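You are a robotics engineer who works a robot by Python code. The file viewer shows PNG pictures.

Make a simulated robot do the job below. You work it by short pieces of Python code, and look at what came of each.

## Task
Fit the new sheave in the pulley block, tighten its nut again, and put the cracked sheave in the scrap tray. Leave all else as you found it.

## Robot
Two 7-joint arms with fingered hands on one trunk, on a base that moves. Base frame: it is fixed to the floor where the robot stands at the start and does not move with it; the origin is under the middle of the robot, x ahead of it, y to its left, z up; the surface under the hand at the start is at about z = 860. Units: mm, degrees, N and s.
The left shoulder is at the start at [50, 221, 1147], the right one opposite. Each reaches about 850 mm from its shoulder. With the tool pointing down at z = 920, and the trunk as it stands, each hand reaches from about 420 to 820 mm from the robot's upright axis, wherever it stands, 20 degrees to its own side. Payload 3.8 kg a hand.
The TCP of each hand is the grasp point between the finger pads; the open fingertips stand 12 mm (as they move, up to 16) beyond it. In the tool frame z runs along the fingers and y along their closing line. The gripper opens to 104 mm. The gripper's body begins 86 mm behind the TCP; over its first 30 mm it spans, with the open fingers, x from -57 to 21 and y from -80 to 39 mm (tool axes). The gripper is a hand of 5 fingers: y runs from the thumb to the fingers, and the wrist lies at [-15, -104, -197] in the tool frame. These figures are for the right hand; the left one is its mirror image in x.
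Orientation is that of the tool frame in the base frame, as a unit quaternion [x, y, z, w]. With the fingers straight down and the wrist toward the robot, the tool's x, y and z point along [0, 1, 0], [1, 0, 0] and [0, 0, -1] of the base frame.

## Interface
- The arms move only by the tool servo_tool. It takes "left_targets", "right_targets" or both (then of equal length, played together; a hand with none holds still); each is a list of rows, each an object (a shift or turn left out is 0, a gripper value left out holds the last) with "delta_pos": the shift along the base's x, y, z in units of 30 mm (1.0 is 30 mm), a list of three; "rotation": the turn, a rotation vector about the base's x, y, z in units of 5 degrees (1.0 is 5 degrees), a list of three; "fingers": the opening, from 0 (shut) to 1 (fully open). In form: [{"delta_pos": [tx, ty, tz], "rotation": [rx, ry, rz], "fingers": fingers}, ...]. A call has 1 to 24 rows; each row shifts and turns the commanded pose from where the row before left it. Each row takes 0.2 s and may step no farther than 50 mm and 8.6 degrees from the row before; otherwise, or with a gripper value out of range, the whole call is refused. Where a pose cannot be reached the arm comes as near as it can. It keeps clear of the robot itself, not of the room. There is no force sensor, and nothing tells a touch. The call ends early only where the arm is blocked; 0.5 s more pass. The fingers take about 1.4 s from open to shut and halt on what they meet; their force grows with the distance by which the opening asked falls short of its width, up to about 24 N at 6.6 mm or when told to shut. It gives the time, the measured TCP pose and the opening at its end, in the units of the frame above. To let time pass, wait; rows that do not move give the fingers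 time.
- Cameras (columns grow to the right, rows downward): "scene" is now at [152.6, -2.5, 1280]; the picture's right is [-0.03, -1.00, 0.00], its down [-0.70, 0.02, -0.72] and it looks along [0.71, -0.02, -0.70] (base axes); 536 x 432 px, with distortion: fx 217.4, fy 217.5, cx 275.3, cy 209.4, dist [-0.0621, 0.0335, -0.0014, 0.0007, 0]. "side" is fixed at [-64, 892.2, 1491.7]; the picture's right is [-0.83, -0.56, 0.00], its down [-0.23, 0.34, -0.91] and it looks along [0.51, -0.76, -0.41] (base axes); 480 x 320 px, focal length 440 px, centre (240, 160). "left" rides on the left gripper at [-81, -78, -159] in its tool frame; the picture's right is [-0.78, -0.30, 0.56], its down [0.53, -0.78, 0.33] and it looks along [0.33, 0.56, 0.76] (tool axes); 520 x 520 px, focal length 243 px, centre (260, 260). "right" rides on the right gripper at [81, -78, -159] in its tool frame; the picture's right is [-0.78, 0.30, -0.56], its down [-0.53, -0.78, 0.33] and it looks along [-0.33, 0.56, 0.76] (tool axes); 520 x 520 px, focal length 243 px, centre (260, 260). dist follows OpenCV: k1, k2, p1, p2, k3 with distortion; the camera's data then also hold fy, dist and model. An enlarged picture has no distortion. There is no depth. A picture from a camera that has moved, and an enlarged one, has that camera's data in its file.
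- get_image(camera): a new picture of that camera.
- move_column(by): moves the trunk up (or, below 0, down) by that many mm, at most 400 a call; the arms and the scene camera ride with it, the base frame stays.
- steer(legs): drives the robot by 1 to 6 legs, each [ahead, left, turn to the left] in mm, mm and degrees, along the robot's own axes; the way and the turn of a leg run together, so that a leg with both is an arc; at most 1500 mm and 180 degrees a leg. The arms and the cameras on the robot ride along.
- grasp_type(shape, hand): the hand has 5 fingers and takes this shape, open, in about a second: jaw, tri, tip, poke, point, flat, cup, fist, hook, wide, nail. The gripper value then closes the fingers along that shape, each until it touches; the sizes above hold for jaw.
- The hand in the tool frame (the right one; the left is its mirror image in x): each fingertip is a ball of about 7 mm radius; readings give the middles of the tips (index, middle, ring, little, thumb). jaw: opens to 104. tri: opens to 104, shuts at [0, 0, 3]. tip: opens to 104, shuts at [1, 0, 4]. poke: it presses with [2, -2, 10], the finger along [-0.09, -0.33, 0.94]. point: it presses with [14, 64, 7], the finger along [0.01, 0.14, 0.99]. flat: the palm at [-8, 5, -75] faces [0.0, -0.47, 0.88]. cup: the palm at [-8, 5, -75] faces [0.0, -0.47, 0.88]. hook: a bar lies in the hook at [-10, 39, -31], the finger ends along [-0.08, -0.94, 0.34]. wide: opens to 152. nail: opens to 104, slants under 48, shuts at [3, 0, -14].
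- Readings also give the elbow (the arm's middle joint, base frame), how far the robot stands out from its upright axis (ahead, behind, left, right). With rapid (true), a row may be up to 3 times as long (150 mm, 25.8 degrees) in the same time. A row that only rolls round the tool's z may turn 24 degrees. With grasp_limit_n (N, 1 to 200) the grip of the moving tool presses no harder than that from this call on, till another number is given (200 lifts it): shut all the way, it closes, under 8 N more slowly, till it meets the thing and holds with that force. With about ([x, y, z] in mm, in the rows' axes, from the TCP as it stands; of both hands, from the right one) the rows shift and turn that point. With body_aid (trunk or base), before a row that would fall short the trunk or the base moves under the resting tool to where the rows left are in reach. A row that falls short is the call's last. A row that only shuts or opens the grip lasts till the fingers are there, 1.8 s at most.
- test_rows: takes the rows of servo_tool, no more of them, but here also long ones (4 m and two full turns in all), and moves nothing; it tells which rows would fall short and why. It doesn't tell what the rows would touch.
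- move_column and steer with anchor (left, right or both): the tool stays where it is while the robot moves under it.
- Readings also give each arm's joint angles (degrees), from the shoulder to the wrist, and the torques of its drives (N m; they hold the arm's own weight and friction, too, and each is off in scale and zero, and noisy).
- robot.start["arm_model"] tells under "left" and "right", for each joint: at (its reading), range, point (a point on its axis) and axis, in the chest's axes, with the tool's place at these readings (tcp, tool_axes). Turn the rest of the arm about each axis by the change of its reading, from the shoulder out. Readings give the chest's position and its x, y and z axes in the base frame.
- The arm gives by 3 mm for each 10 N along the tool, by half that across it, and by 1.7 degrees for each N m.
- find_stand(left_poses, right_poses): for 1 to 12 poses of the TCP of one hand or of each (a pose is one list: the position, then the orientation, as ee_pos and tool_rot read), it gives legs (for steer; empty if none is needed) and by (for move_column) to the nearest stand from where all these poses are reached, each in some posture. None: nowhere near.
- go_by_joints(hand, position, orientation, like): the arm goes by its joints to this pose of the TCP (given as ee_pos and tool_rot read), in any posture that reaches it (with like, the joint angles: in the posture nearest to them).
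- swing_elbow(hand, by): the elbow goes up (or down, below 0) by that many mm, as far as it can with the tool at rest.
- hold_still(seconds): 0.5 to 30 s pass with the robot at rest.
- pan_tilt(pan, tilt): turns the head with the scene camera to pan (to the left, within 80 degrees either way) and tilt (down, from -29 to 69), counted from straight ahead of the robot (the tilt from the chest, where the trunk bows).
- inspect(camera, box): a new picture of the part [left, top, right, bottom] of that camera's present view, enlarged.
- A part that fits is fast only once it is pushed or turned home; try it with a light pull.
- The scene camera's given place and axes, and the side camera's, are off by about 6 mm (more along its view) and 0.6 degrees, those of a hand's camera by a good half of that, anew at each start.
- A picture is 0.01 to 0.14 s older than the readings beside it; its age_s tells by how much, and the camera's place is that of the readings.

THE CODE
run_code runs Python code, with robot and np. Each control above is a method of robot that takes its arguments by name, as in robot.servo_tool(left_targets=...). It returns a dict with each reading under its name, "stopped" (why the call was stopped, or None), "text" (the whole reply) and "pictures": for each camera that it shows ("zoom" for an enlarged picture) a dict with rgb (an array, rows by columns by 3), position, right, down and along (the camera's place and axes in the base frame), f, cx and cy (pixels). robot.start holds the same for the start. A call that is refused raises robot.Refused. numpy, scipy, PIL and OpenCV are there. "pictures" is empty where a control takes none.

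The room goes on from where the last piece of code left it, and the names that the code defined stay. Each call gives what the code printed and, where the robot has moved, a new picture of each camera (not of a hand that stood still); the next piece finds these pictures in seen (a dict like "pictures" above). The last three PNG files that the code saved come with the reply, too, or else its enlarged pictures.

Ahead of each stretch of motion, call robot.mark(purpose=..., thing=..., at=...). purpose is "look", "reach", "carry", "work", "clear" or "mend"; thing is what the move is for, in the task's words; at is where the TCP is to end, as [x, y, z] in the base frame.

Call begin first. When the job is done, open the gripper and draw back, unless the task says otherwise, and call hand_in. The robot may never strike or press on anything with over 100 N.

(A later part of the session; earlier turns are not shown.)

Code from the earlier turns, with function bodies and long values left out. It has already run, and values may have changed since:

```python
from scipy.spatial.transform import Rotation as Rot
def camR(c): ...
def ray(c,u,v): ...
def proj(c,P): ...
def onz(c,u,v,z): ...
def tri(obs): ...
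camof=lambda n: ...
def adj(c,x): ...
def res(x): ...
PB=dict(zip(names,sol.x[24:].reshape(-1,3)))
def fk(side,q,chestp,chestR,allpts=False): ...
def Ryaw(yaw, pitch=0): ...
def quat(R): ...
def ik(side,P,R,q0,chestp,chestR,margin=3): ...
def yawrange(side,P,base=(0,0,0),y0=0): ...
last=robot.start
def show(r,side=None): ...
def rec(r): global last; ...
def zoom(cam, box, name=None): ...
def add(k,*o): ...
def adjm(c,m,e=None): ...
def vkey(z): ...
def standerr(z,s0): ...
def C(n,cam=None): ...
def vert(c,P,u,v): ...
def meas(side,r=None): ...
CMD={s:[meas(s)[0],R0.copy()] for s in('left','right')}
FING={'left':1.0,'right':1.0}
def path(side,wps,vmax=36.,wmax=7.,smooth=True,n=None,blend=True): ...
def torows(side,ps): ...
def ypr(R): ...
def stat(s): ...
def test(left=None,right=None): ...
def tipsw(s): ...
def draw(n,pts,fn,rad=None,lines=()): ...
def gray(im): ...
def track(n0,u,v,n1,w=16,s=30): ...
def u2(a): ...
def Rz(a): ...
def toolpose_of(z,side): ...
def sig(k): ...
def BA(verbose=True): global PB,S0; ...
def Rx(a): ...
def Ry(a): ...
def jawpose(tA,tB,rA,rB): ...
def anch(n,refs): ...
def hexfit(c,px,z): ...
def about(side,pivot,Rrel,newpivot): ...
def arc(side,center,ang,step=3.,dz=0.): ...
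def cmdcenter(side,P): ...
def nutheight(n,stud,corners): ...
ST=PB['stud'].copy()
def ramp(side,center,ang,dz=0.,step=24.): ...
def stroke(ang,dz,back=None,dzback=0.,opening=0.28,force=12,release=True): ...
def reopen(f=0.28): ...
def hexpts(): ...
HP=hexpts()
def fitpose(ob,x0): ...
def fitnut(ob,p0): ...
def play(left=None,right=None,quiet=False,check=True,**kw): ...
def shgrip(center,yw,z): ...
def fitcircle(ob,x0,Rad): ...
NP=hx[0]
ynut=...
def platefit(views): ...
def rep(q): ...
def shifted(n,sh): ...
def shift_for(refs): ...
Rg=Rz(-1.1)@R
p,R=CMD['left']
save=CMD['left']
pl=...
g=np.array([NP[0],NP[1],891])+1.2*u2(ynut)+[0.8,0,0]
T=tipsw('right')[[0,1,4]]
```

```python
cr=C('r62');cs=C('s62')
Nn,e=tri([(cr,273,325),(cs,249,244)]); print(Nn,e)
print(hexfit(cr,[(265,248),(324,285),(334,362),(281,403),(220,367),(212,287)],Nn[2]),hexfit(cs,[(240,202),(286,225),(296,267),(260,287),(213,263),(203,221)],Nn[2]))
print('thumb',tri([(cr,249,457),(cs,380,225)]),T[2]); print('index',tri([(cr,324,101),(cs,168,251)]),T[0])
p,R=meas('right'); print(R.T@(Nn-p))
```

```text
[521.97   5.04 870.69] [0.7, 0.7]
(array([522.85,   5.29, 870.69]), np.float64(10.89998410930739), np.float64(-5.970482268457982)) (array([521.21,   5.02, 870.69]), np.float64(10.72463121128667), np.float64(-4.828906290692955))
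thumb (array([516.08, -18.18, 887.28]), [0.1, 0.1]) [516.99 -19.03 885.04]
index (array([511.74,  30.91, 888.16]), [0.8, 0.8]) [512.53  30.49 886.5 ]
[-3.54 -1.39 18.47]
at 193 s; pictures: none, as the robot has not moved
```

```python
p,R=CMD['right']
g=p+[3.2,-0.4,-18.2]; Rg=Ryaw(84.6,2.0)
r=play(right=[(p+[2.5,-0.3,-5],Rg,0.29),(p+[3.2,-0.4,-11],Rg,0.28),(p+[3.2,-0.4,-15.5],Rg,0.27),(g,Rg,0.26)])
z=zoom('right',[205,260,295,350],'r63')
z=zoom('scene',[332,250,387,297],'s63')
```

```text
right t 193.8 pos [521.    7.4 873.5] err [-3.68  0.81  0.7 ] ypr [84.61 -1.95  0.09] rerr [-0.05  0.1   0.01] w 28.4
   q [79.1, 80.3, -85.3, 125.7, 109.0, -52.3, -51.1] tq [10.97, 1.4, 5.21, 1.71, 0.16, 0.43, -0.04] elb [281.5, -318.6, 1128.7]
   tips [[7.8, 21.0, 3.9], [-9.7, 19.6, 3.2], [-25.2, -6.7, -55.1], [-35.6, -7.2, -62.6], [-0.5, -22.7, 3.0]]
at 194 s; pictures: scene, right, side, 387_zoom.png, 388_zoom.png
```

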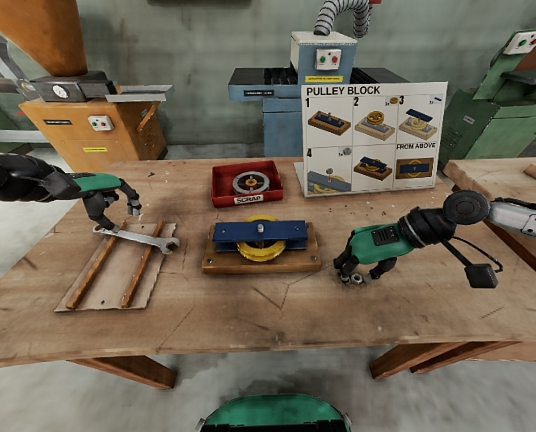

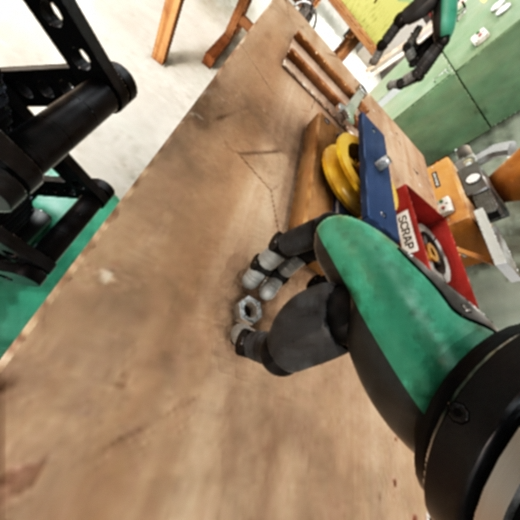

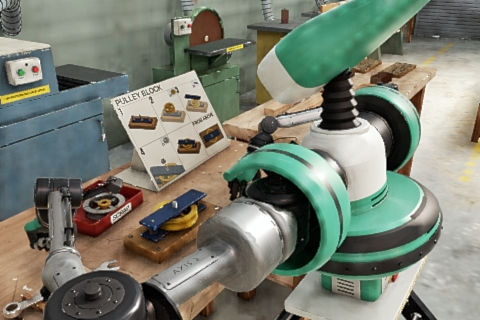

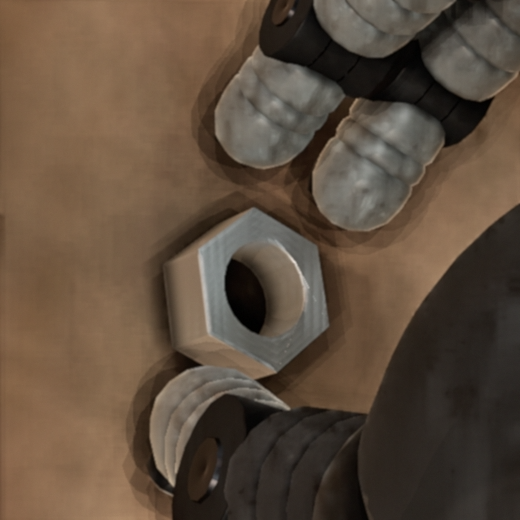

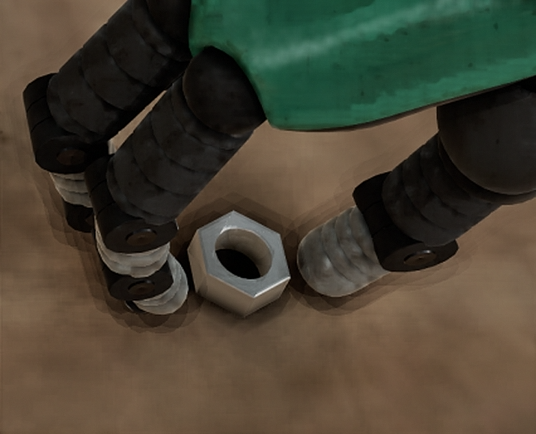

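```python
cr=C('r63');cs=C('s63')
Nn,e=tri([(cr,264,290),(cs,243,252)]); print(Nn,e)
T=tipsw('right')[[0,1,4]]
a,e=tri([(cr,203,420),(cs,330,264)]); print('thumb',a,a-Nn,e,T[2]); a,e=tri([(cr,260,123),(cs,157,285)]); print('index',a,a-Nn,e,T[0])
p,R=meas('right'); print(R.T@(Nn-p))
```

```text
[521.57   5.81 872.71] [0.7, 0.7]
thumb [517.68 -13.09 873.01] [ -3.89 -18.91   0.3 ] [0.5, 0.5] [519.37 -15.13 869.73]
index [514.51  27.81 872.57] [-7.07 21.99 -0.15] [1.0, 1.0] [515.21  29.16 870.33]
[-0.72 -1.55  0.73]
at 194 s; pictures: none, as the robot has not moved
```

```python
p,R=CMD['right']; g=p+[0.3,-0.3,-2.3]
r=play(right=[(g,R,0.26),(g,R,0.26),(g,R,0.0),(g,R,0.0),(g,R,0.0)],grasp_limit_n=6)
z=zoom('right',[205,260,295,350],'r64')
robot.mark(purpose='carry',thing='nut',at=[604,205,958])
if last['right_width']>8:
    r=play(right=[(g+[0,0,4],R,0.),(g+[0,0,11],R,0.),(g+[0,0,19],R,0.)])
    z=zoom('right',[205,260,295,350],'r65')
    z=zoom('scene',[332,245,387,292],'s65')
```

```text
right t 195.9 pos [522.7   5.5 873.7] err [-2.28 -0.79  3.2 ] ypr [84.73 -1.72 -0.04] rerr [-0.28 -0.01  0.13] w 12.0
   q [79.1, 80.3, -85.2, 125.5, 108.8, -52.5, -51.0] tq [9.34, 1.49, 4.31, 1.57, 0.13, 0.48, -0.1] elb [282.8, -315.0, 1126.4]
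   tips [[8.3, 12.6, 4.0], [-9.5, 10.7, 3.8], [-24.8, -7.0, -60.8], [-35.7, -6.7, -66.9], [0.5, -17.4, 3.3]]
right t 197.0 pos [522.9   7.1 888.9] err [-2.08  0.81 -0.6 ] ypr [84.73 -1.95  0.09] rerr [-0.05  0.09  0.13] w 13.0
   q [80.2, 80.7, -83.5, 126.1, 110.2, -54.3, -50.1] tq [12.03, 1.33, 5.93, 1.51, 0.29, 0.4, 0.01] elb [277.9, -318.9, 1128.5]
   tips [[9.0, 13.1, 4.1], [-9.5, 10.7, 3.8], [-24.8, -5.1, -63.8], [-35.6, -5.8, -69.4], [-0.2, -16.2, 2.5]]
at 197 s; pictures: scene, right, side, 392_zoom.png, 395_zoom.png, 396_zoom.png
```

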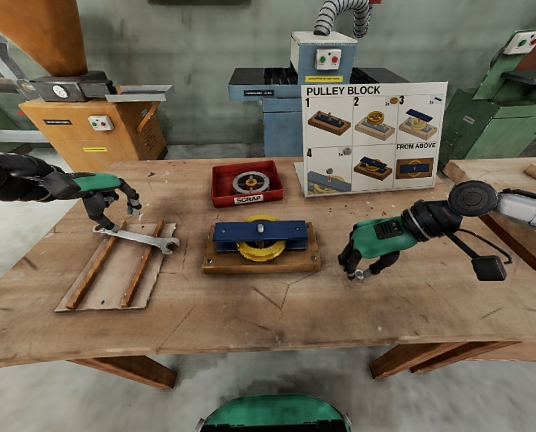

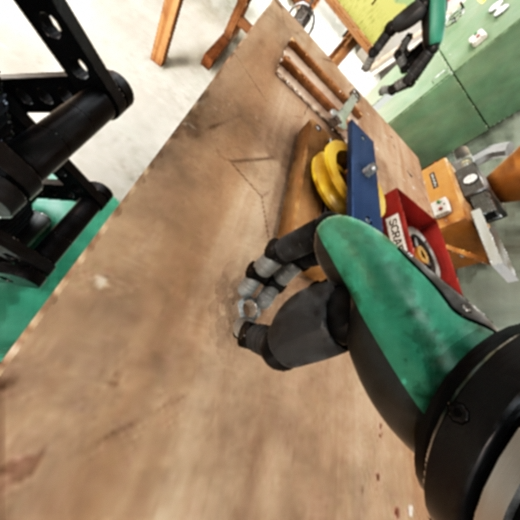

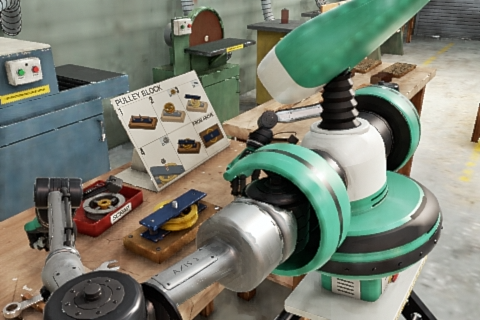

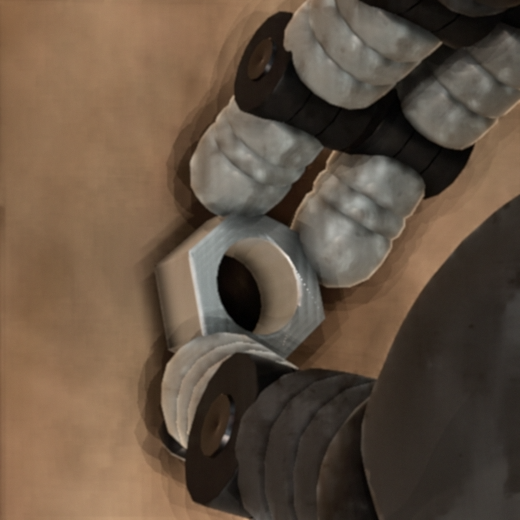

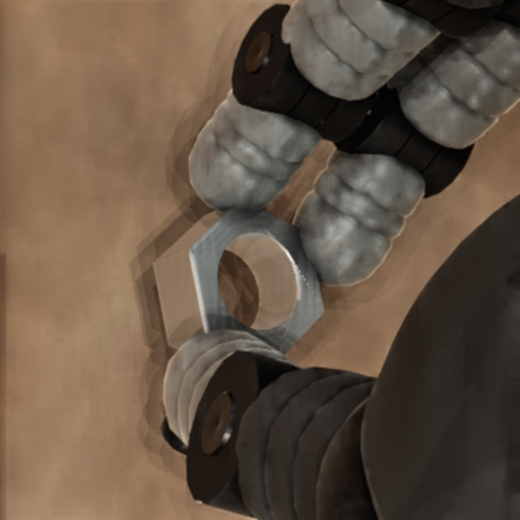

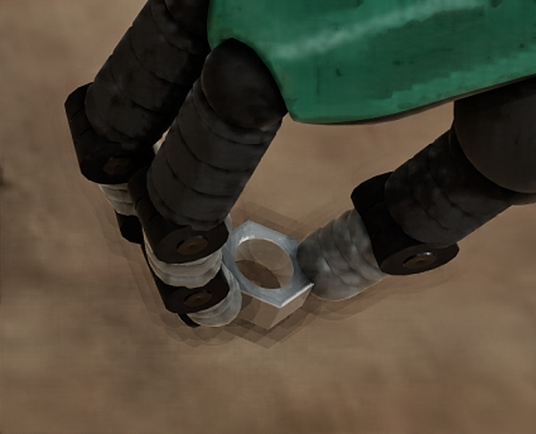

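```python
z=zoom('right',[226,288,271,333],'r65b')
z=zoom('scene',[346,263,371,286],'s65b')
```

```text
at 197 s; pictures: 398_zoom.png, 399_zoom.png
```

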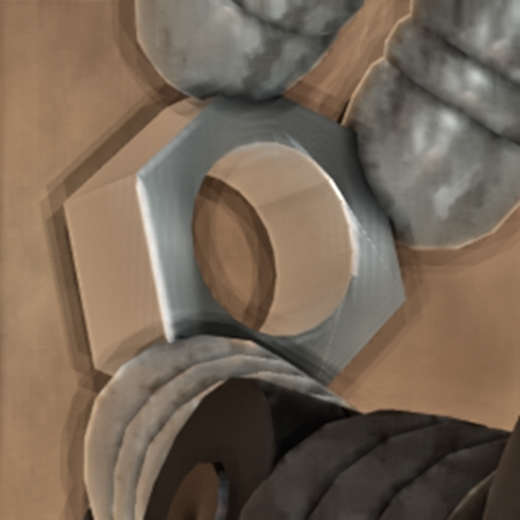

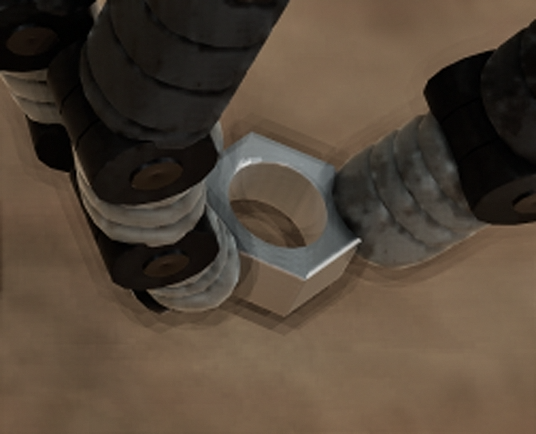

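```python
cr=C('r65b');cs=C('s65b')
ob=[(cr,HP[0],137,176),(cr,HP[1],171,341),(cr,HP[3],404,298),(cr,HP[6],65,205),(cr,HP[7],93,368),(cs,HP[0],305,279),(cs,HP[1],361,241),(cs,HP[2],335,167),(cs,HP[3],251,132),(cs,HP[6],286,317),(cr,np.array([0,0,5.]),275,239),(cs,np.array([0,0,5.]),278,204)]
pn,Rn,e=fitnut(ob,[522,5,884]); print(pn,Rn[:,2],e,np.degrees(np.arccos(Rn[2,2])))
for sel,nm in(([o for o in ob if o[0] is cr],'r'),([o for o in ob if o[0] is cs],'s')):
    q=fitpose(sel,np.r_[pn,Rot.from_matrix(Rn).as_rotvec()]); print(nm,q[0],q[1][:,2],q[2])
p,R=meas('right'); nut_t=R.T@(pn-p); nut_ax=R.T@Rn[:,2]; print(nut_t,nut_ax,(tipsw('right')[[0,1,4]]-pn)@Rn)
```

```text
[521.58   5.5  883.62] [ 0.01 -0.01  1.  ] 0.7501320654368933 0.8930155412675783
r [524.17   6.94 880.82] [ 0.01 -0.02  1.  ] 0.07097639454512886
s [522.81   3.81 879.45] [0.03 0.   1.  ] 0.1345776640747897
[ 1.16 -1.89  5.22] [-0.01  0.02 -1.  ] [[  6.29 -15.69   1.39]
 [-11.87 -11.41   1.8 ]
 [  0.13  14.43   2.41]]
at 197 s; pictures: none, as the robot has not moved
```

```python
Rg=Ryaw(204.7,2.0)
g=np.array([ST[0],ST[1],957.0])-Rg@nut_t+[0.3,-0.3,0]; print(g)
pl=path('right',[([532,22,945],Ryaw(110,2.0)),([575,135,975],Ryaw(165,2.0)),(g+[-2,-8,6],Ryaw(200,2.0)),(g,Rg)],vmax=27,wmax=12)
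print(len(pl))
r=play(right=pl,rapid=True,check=False)
z=zoom('right',[215,275,285,345],'r66')
z=zoom('side',[162,188,190,214],'d66')
z=zoom('scene',[243,205,283,241],'s66')
```

```text
[602.4  205.   962.28]
12
right t 200.0 pos [600.8 204.3 961.3] err [-1.6  -0.7  -0.98] ypr [-155.35   -1.84    0.09] rerr [-0.02 -0.18 -0.04] w 12.5
   q [107.8, -2.0, -104.6, 57.9, 128.3, -115.2, -143.2] tq [21.91, 0.45, 4.66, -2.98, 0.2, -0.58, -0.06] elb [495.4, 7.5, 1187.9]
   tips [[9.0, 13.1, 4.1], [-9.5, 10.7, 3.8], [-24.8, -3.8, -65.2], [-36.3, -5.1, -69.6], [1.7, -16.1, 2.8]]
at 200 s; pictures: scene, right, side, 401_zoom.png, 402_zoom.png, 403_zoom.png
```

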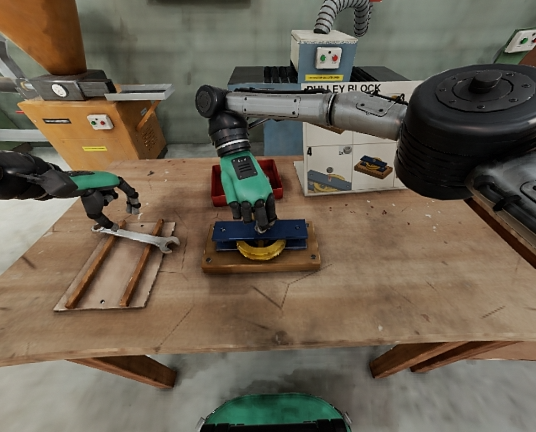

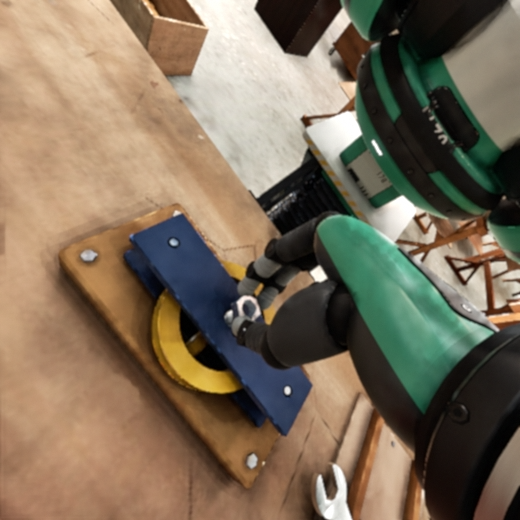

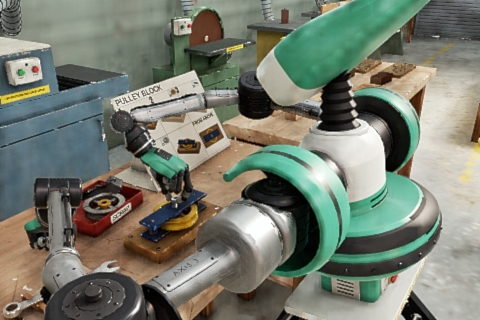

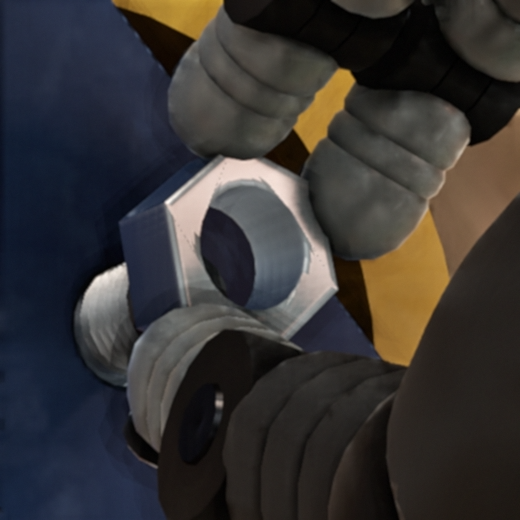

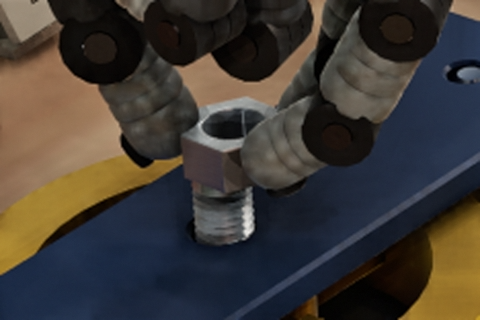

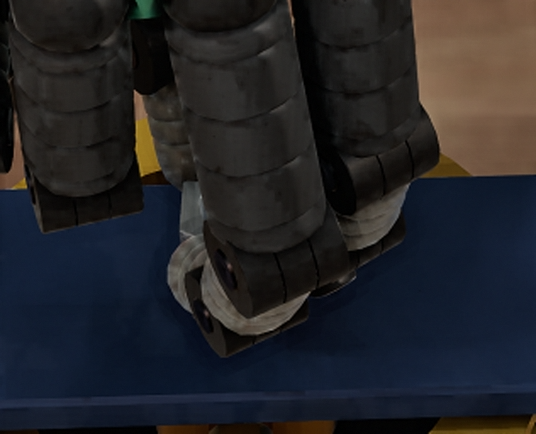

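```python
z=zoom('right',[150,218,200,268],'r66R')
z=zoom('right',[262,366,312,416],'r66L')
```

```text
at 200 s; pictures: 405_zoom.png, 406_zoom.png
```

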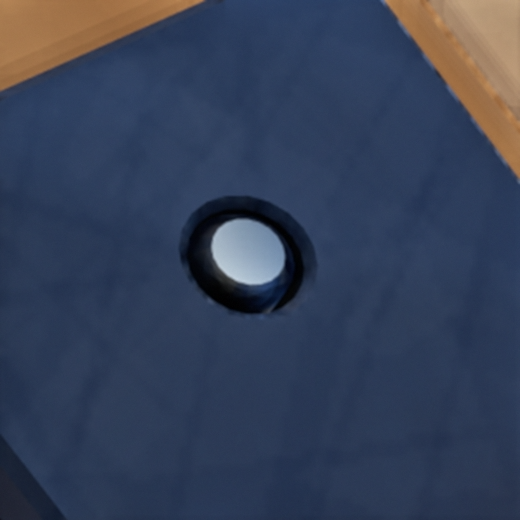

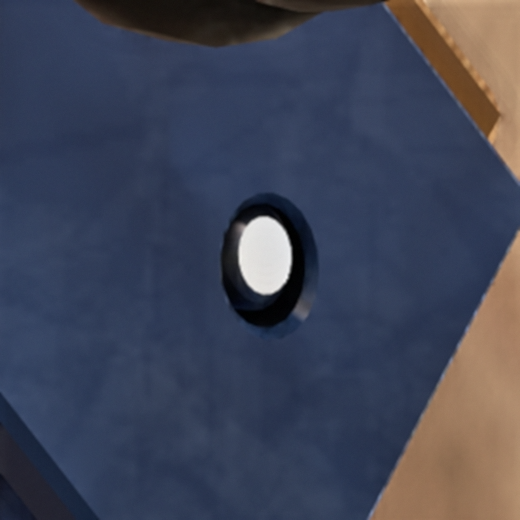

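```python
shr=shift_for([('r66R',PB['pinR'],248,252),('r66L',PB['pinL'],264,255)]); print(shr)
cd0=anch('d22',[(ST,222,159)]); shd=cd0['position']-C('d22')['position']
cr=shifted('r66',shr); cd=shifted('d66',shd)
Nt,e=tri([(cr,256,243),(cd,232,123)]); print(Nt,Nt-ST,e)
ob=[(cr,HP[0],165,204),(cr,HP[1],182,310),(cr,HP[3],338,287),(cr,HP[6],120,221),(cr,HP[7],135,328),(cr,np.array([0,0,5.]),256,243),(cd,np.array([0,0,5.]),232,123)]
q=fitnut(ob,[603,205,956]); print(q[0]-ST,q[1][:,2],q[2])
W=q[0]+HP@q[1].T; ln=[W[[0,1,2,3,4,5,0]],W[[6,7,8,9,10,11,6]]]+[W[[i,i+6]] for i in range(6)]
a=np.linspace(0,2*np.pi,30); circ=lambda z,r_:np.c_[ST[0]+r_*np.cos(a),ST[1]+r_*np.sin(a),np.full(30,z)]
draw('d66',[ST],'a.png',None,ln+[circ(934.5,6)]);draw('r66',[ST],'b.png',None,ln+[circ(934.5,6)])
```

```text
[ 0.77 -0.01 -0.59]
[600.89 203.5  959.81] [-3.25 -1.46 11.58] [0.5, 0.5]
[-3.4  -1.71  6.5 ] [0.04 0.01 1.  ] 0.22304393492168775
at 200 s; pictures: a.png, b.png
```

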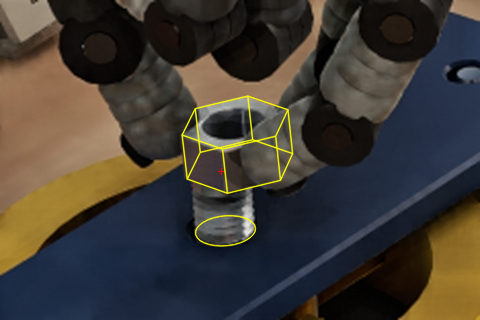

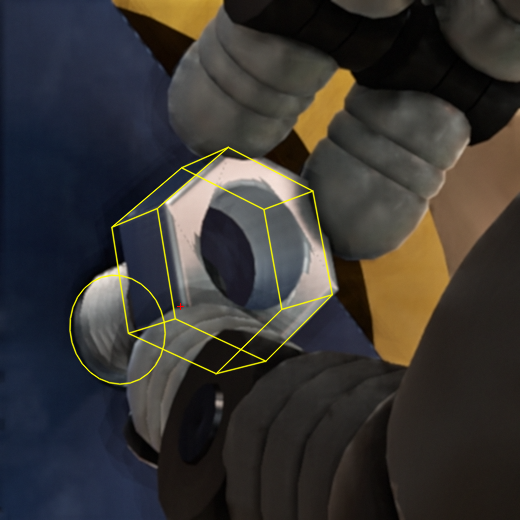

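```python
p,R=CMD['right']; g=p+[3.1,1.5,0]
r=play(right=[(g+[0,0,0.3],R,0.),(g+[0,0,-0.5],R,0.),(g+[0,0,-2],R,0.),(g+[0,0,-3.5],R,0.)],check=False)
z=zoom('right',[215,275,285,345],'r67')
z=zoom('side',[162,188,190,214],'d67')
z=zoom('right',[150,218,200,268],'r67R')
```

```text
right t 201.0 pos [602.4 206.3 957.4] err [-3.1  -0.2  -1.38] ypr [-155.35   -1.84    0.09] rerr [-0.02 -0.18 -0.04] w 12.5
   q [108.9, -3.1, -106.6, 56.5, 129.9, -114.8, -144.5] tq [21.77, 0.51, 4.28, -3.29, 0.2, -0.57, -0.04] elb [494.6, 9.2, 1190.1]
   tips [[9.0, 13.1, 4.1], [-9.5, 10.7, 3.8], [-24.8, -3.8, -65.2], [-36.3, -5.1, -69.6], [1.7, -16.1, 2.8]]
at 201 s; pictures: scene, right, side, 408_zoom.png, 409_zoom.png, 410_zoom.png
```

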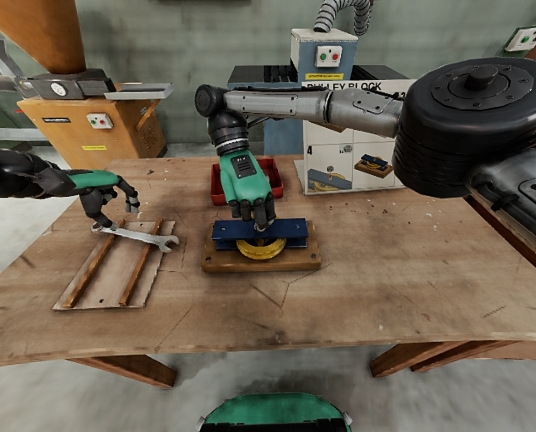

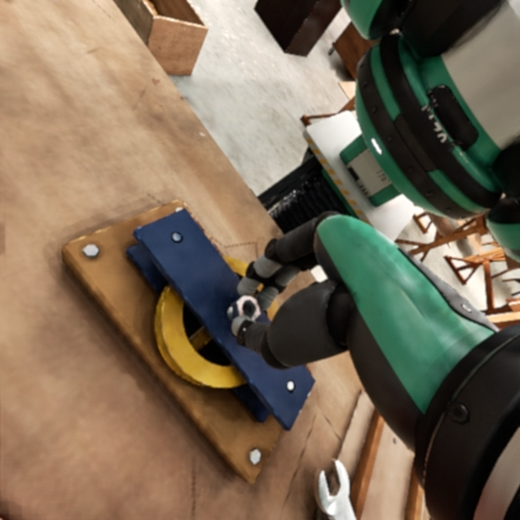

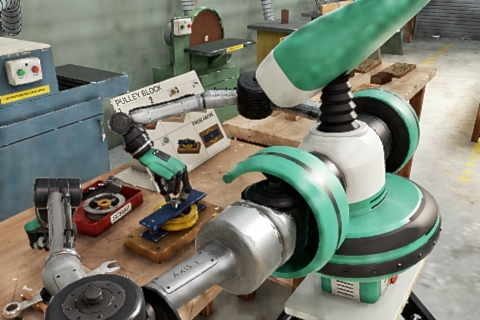

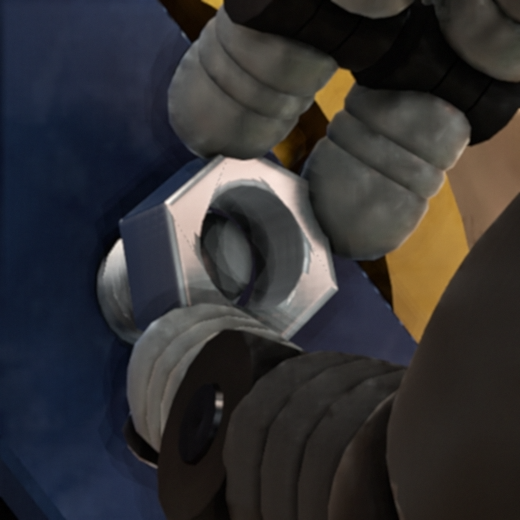

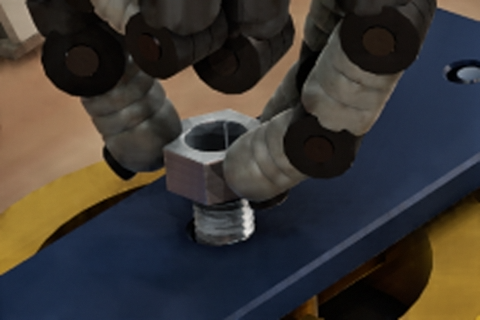

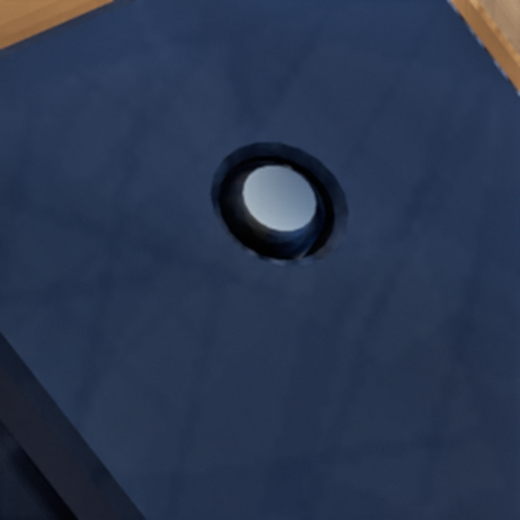

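```python
shr=shift_for([('r67R',PB['pinR'],280,198)])
cr=shifted('r67',shr); cd=shifted('d67',shd)
Nt,e=tri([(cr,256,243),(cd,215,136)]); print(shr,Nt,Nt-ST,e, proj(cr,ST))
p,R=meas('right'); print(R.T@(Nt-p), p-Nt, CMD['right'][0])
```

```text
[ 0.27 -0.92  0.07] [604.04 205.7  956.76] [-0.09  0.73  8.53] [0.2, 0.2] [208.58 257.05]
[ 1.23 -1.26  0.6 ] [-1.64  0.6   0.64] [605.5  206.5  958.78]
at 201 s; pictures: none, as the robot has not moved
```

```python
PIV=np.array([606.3,205.2,0])
def screw_rows(yaw0,yaws,zs,off=(1.2,-1.3),pitch=2.0,f=None):
    out=[]
    for y,z_ in zip(yaws,zs):
        R=Ryaw(y,pitch); o=R@np.array([off[0],off[1],0.]); out.append((np.array([PIV[0]-o[0],PIV[1]-o[1],z_]),R,FING['right'] if f is None else f))
    return out
robot.mark(purpose='work',thing='nut',at=[604,205,953])
z0=CMD['right'][0][2]
pl=screw_rows(204.7,[203,197,185,169,153,137,121,105],z0-np.array([1.2,2.4,3.0,3.2,3.4,3.5,3.6,3.7]))
r=play(right=pl,rapid=True,check=False)
z=zoom('right',[215,275,285,345],'r68')
z=zoom('side',[162,188,190,214],'d68')
z=zoom('scene',[243,205,283,241],'s68')
```

```text
right t 203.1 pos [607.1 206.3 953.7] err [-0.02 -0.47 -1.38] ypr [104.7   -2.35   0.28] rerr [ 0.26  0.35 -0.29] w 11.6
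   q [112.3, 31.9, -107.3, 95.2, 134.5, -54.2, -57.8] tq [20.29, -0.72, 7.04, -0.41, 0.78, 0.29, 0.07] elb [466.3, -162.6, 1202.3]
   tips [[8.7, 11.8, 3.8], [-8.9, 10.1, 4.4], [-24.8, -3.8, -65.2], [-37.2, -4.8, -70.9], [-0.3, -17.0, 2.5]]
at 203 s; pictures: scene, right, side, 413_zoom.png, 414_zoom.png, 415_zoom.png
```

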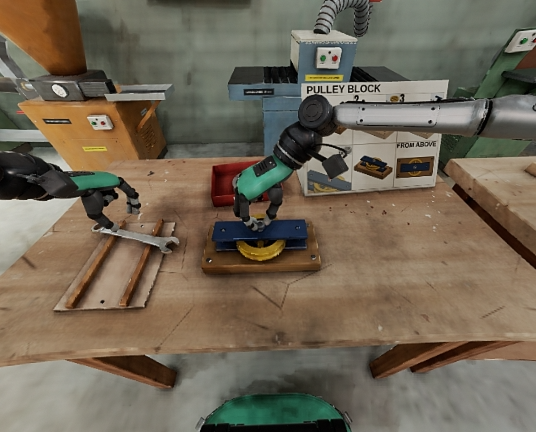

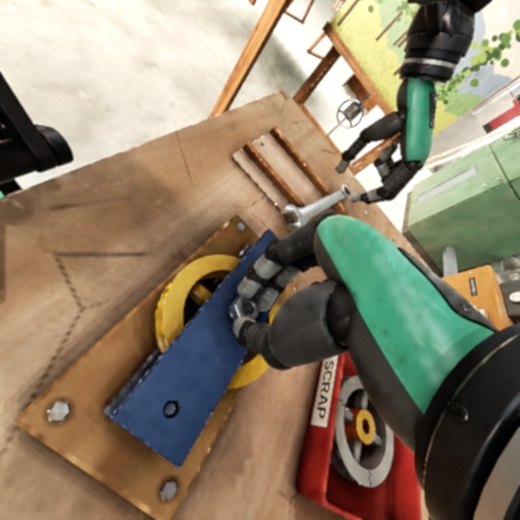

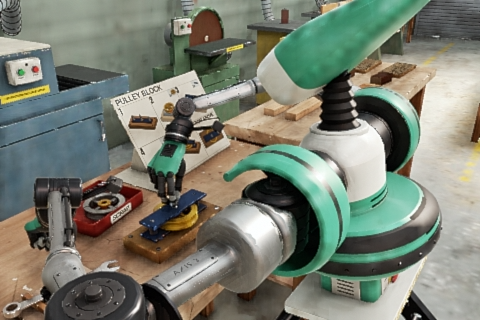

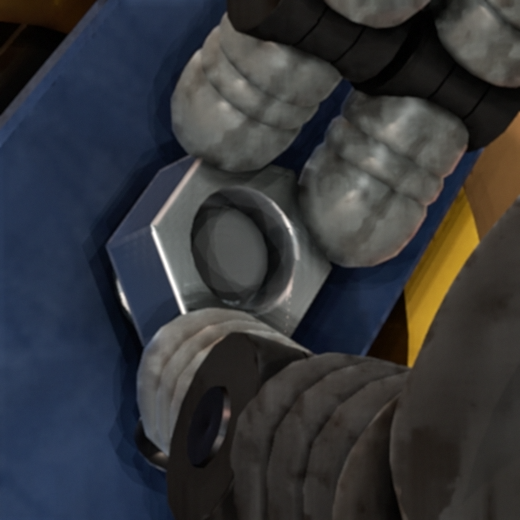

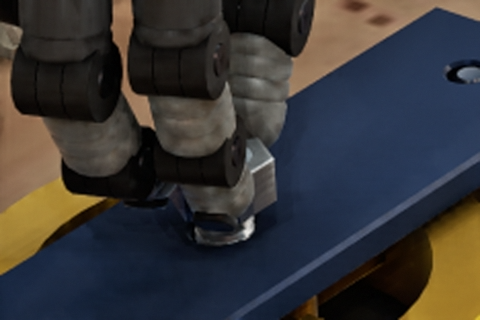

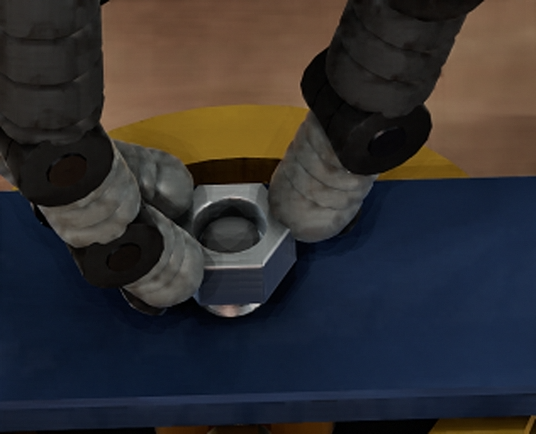

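```python
cs=anch('s68',[(ST,230,234)]); print(vert(cs,ST,230,224))
cr=anch('r68',[(ST,234,250)]); print(vert(cr,ST,246,248))
z0=CMD['right'][0][2]
ys=[92,70,48,26,4,-18,-40,-62,-82,-95.3]
pl=screw_rows(105,ys,z0-np.linspace(0.5,2.2,len(ys)))
r=play(right=pl,rapid=True,check=False)
z=zoom('right',[215,275,285,345],'r69')
z=zoom('side',[162,188,190,214],'d69')
z=zoom('scene',[243,205,283,241],'s69')
```

```text
[604.15 204.84 950.76]
[604.39 204.83 950.39]
right t 206.6 pos [603.1 205.  954.3] err [-1.89  0.98  1.42] ypr [-95.28  -1.94   0.32] rerr [ 0.04 -0.32  0.03] w 11.9
   q [112.0, -3.4, -106.2, 76.4, 101.5, -115.6, 170.4] tq [18.74, 1.3, 4.54, -3.26, -0.32, -0.37, -0.04] elb [488.3, 8.8, 1211.3]
   tips [[8.8, 13.0, 4.1], [-8.9, 10.1, 4.4], [-24.8, -3.8, -65.2], [-37.2, -4.8, -70.9], [2.1, -15.7, 2.8]]
at 207 s; pictures: scene, right, side, 418_zoom.png, 419_zoom.png, 420_zoom.png
```

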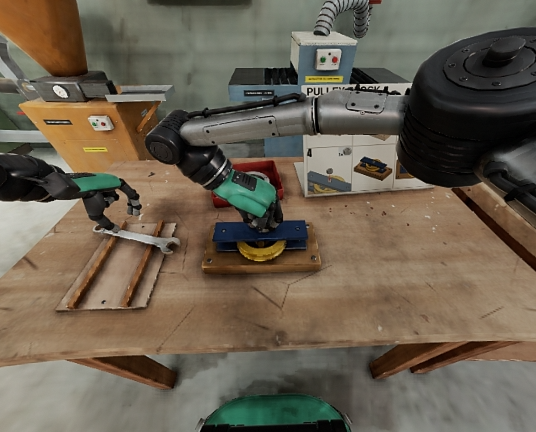

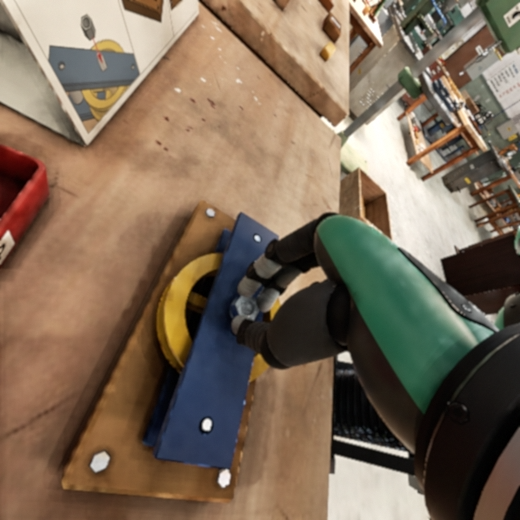

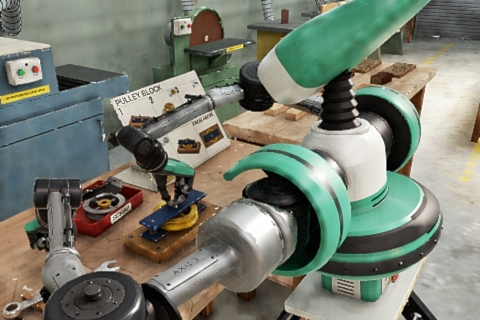

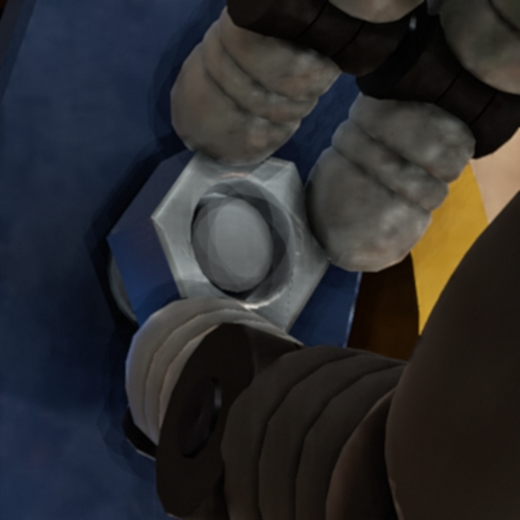

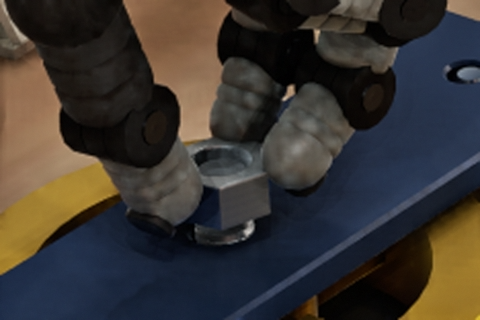

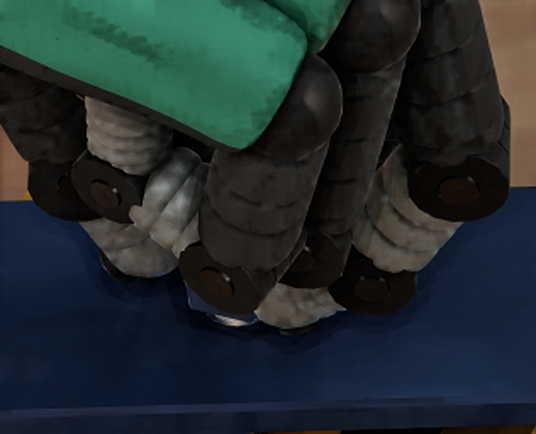

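```python
PIV=np.array([605.6,205.0,0])
def yaws(a,b,step=24.):
    n=int(np.ceil(abs(b-a)/step+0.8)); w=np.ones(n); w[0]=w[-1]=0.6; return a+(b-a)*np.cumsum(w)/w.sum()
def cwstroke(yfrom,zs,ze,ystart=204.7,yend=-95.3,force=10):
    off=(0.3,-1.8)
    robot.mark(purpose='reach',thing='nut',at=[604,205,zs])
    p,R=CMD['right']; ys=yaws(yfrom,ystart)
    pl=[(p,R,0.28)]+screw_rows(0,ys,np.linspace(p[2],zs,len(ys)),off,f=0.28); pl+=[(pl[-1][0],pl[-1][1],0.0)]
    r=play(right=pl,rapid=True,grasp_limit_n=force,quiet=True,check=False); p,R=meas('right')
    print('grip',p,p-CMD['right'][0],ypr(R)[0].round(1),'w',last['right_width'],[last['right_fingertips'][i] for i in(0,1,4)])
    if r['stopped'] or last['right_width']<7: return None
    robot.mark(purpose='work',thing='nut',at=[604,205,ze])
    ys=yaws(ystart,yend)
    r=play(right=screw_rows(0,ys,np.linspace(zs,ze,len(ys)),off),rapid=True,quiet=True,check=False); p,R=meas('right')
    print('end ',p,p-CMD['right'][0],ypr(R)[0].round(1),'w',last['right_width'],[last['right_fingertips'][i] for i in(0,1,4)],'t',last['time_s'])
    return r
r=cwstroke(-95.3,949.8,947.8)
z=zoom('side',[162,188,190,214],'d70')
if r: r=cwstroke(-95.3,948.0,946.3)
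z=zoom('side',[162,188,190,214],'d71')
z=zoom('right',[215,275,285,345],'r71')
```

```text
grip [601.6 205.  949.7] [-2.24  0.48 -0.1 ] -155.3 w 9.9 [[8.9, 10.0, 4.8], [-8.2, 8.5, 3.9], [-0.5, -18.1, 3.2]]
end  [601.  201.8 949.1] [-4.14 -1.44  1.3 ] -95.3 w 8.9 [[8.9, 10.0, 4.8], [-7.8, 6.9, 3.6], [0.6, -17.6, 2.7]] t 216.3
grip [601.1 205.2 947.5] [-2.74  0.68 -0.5 ] -155.4 w 12.3 [[8.8, 9.8, 4.4], [-8.9, 7.7, 3.3], [0.4, -18.8, 2.2]]
end  [602.6 204.3 946.9] [-2.54  1.06  0.6 ] -95.6 w 10.3 [[8.8, 9.8, 4.4], [-8.9, 7.7, 3.3], [-1.8, -16.9, 2.2]] t 226.3
at 226 s; pictures: scene, right, side, 424_zoom.png, 427_zoom.png, 428_zoom.png
```

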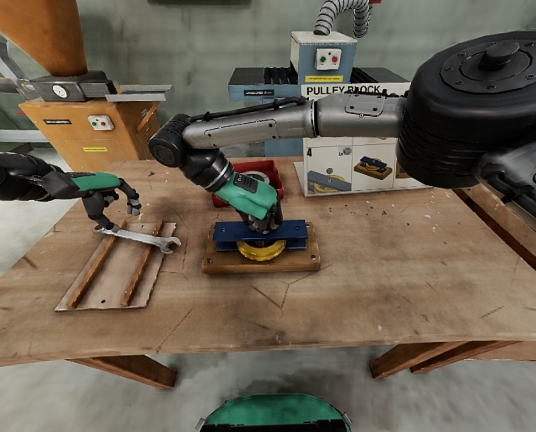

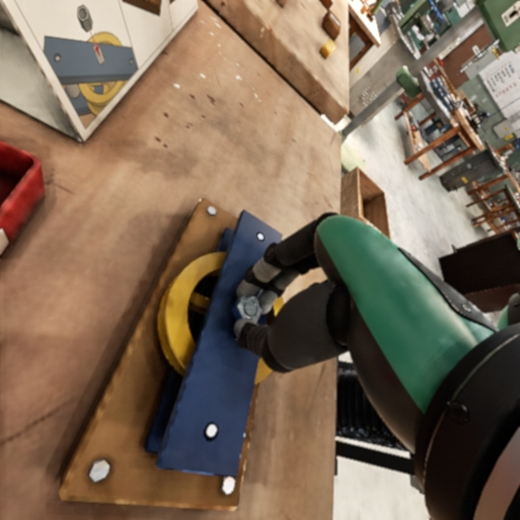

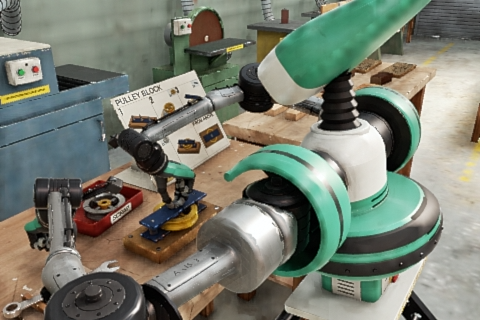

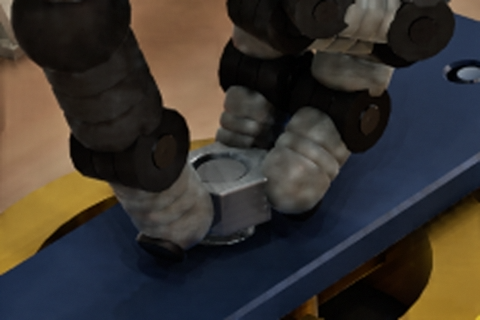

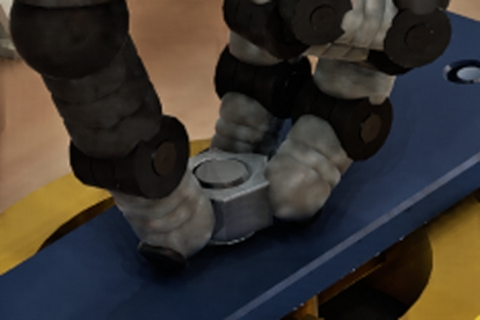

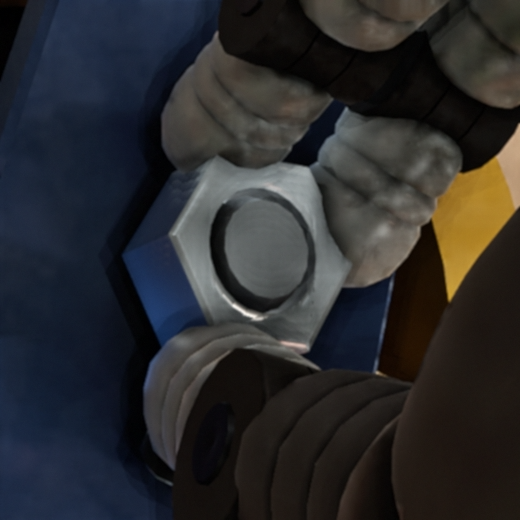

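```python
PIV=np.array([606.3,205.0,0])
r=cwstroke(-95.3,947.0,945.9,force=12)
z=zoom('side',[166,192,186,210],'d72')
z=zoom('right',[215,275,285,345],'r72')
```

```text
grip [604.4 204.4 948.2] [-0.14 -0.12  1.2 ] -155.4 w 18.4 [[8.3, 13.8, 2.6], [-9.5, 10.7, 4.4], [0.3, -17.0, 1.7]]
end  [602.1 203.8 946.1] [-3.74  0.56  0.2 ] -95.0 w 14.0 [[9.2, 13.3, 3.2], [-8.1, 9.4, 3.2], [-0.5, -14.3, 1.8]] t 236.0
at 236 s; pictures: scene, right, side, 432_zoom.png, 433_zoom.png
```

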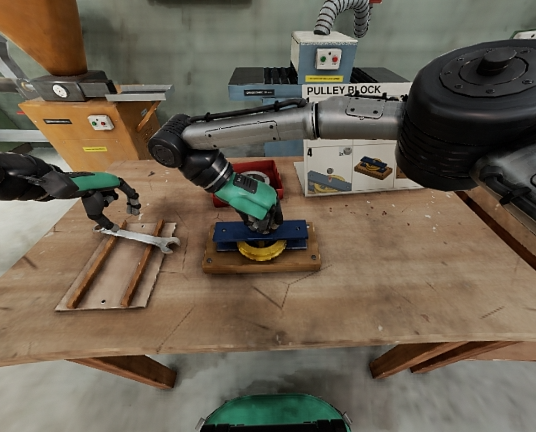

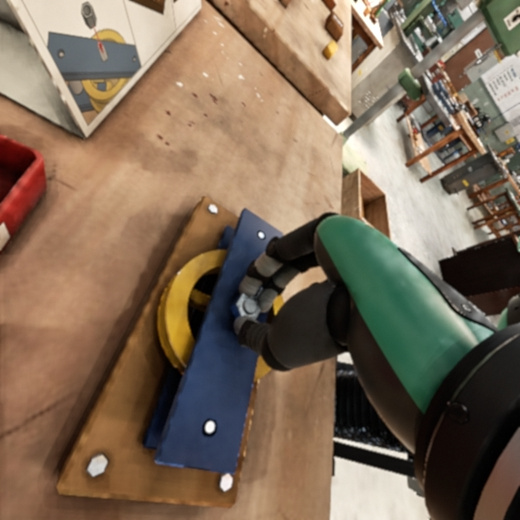

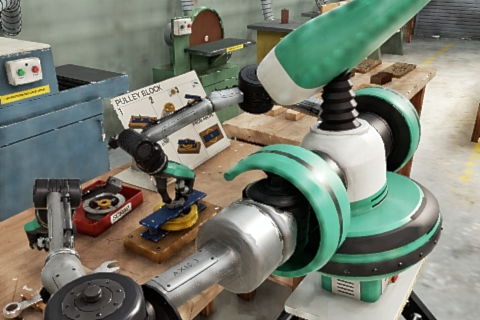

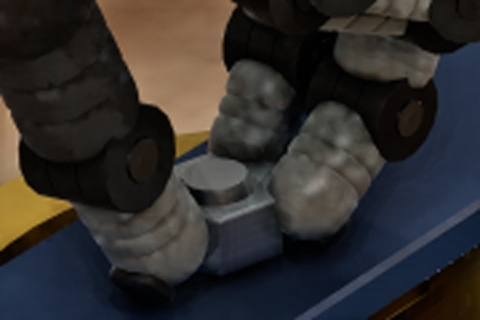

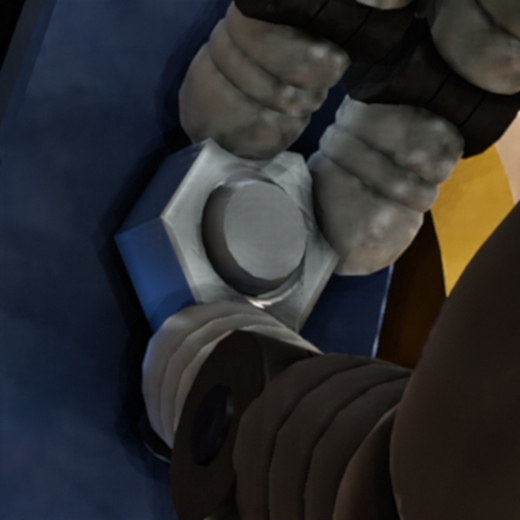

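```python
cr=anch('r72',[(ST,264,230)]); print(ST[2]-vert(cr,ST,250,237.5)[2])
def nutangle(c,px,z):
    P=np.array([onz(c,u,v,z) for u,v in px]); a=np.arctan2(P[:,1]-ST[1],P[:,0]-ST[0]); return np.degrees(np.angle(np.exp(6j*a).mean())/6)
print(nutangle(cr,[(161,217),(209,138),(301,154),(339,258)],946))
r=cwstroke(-95.3,946.6,945.7,yend=-35.3,force=12)
z=zoom('side',[166,192,186,210],'d73')
z=zoom('right',[215,275,285,345],'r73')
```

```text
2.7789920339627088
13.219784826502131
grip [602.7 205.  948.1] [-1.84  0.48  1.5 ] -155.3 w 13.5 [[8.7, 11.1, 4.7], [-9.2, 9.4, 4.8], [0.4, -19.0, 3.2]]
end  [606.5 203.2 946.6] [-1.09 -0.52  0.9 ] -35.2 w 12.0 [[8.8, 10.2, 4.0], [-10.7, 7.9, 4.3], [-1.7, -17.5, 2.3]] t 245.4
at 245 s; pictures: scene, right, side, 437_zoom.png, 438_zoom.png
```

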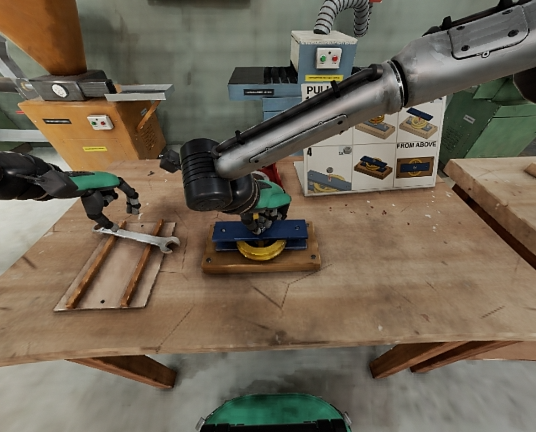

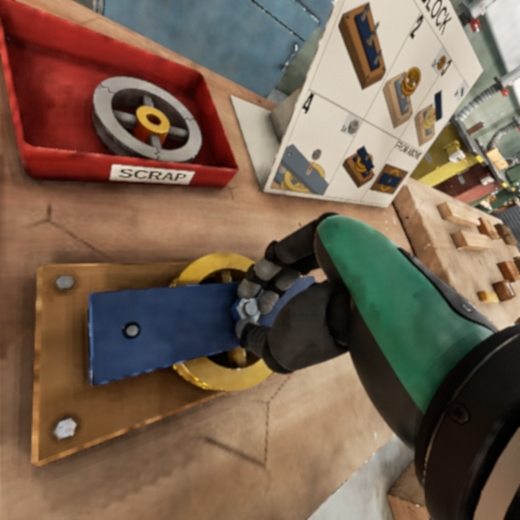

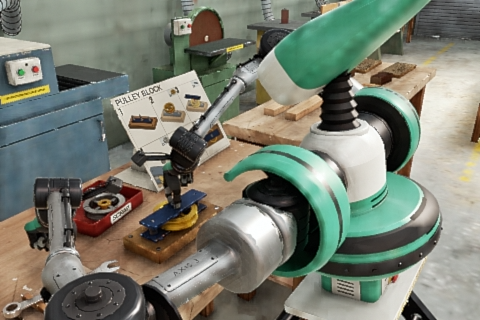

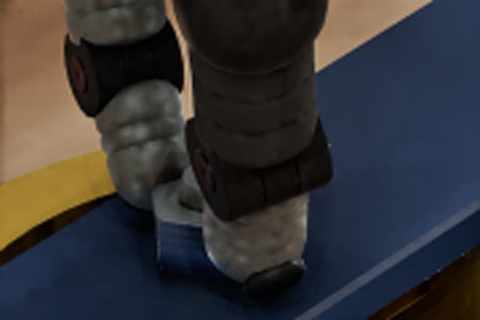

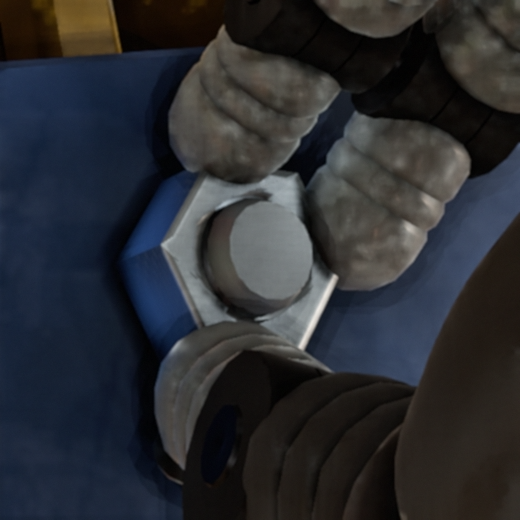

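```python
cr=anch('r73',[(ST,271,252)]); print(ST[2]-vert(cr,ST,249.5,261)[2], nutangle(cr,[(162,245),(203,174),(297,174),(337,277)],944.6))
ys=yaws(-35.3,-95.3,15)
r=play(right=screw_rows(0,ys,np.full(len(ys),945.7),(0.3,-1.8)),rapid=True,check=False)
z=zoom('side',[166,192,186,210],'d74')
z=zoom('right',[215,275,285,345],'r74')
```

```text
4.112888162885952 16.271648738221764
right t 246.9 pos [603.  203.4 944.3] err [-2.84  0.16 -1.4 ] ypr [-95.16  -2.17   0.1 ] rerr [-0.18 -0.08  0.14] w 12.0
   q [111.7, -3.4, -106.7, 76.4, 101.3, -115.3, 170.2] tq [21.24, 2.22, 4.74, -4.16, -0.83, -0.24, 0.09] elb [491.4, 9.6, 1205.0]
   tips [[9.2, 11.7, 3.6], [-10.7, 7.9, 4.3], [-25.5, -4.4, -66.0], [-37.3, -6.4, -70.2], [-2.2, -15.6, 1.7]]
at 247 s; pictures: scene, right, side, 441_zoom.png, 442_zoom.png
```

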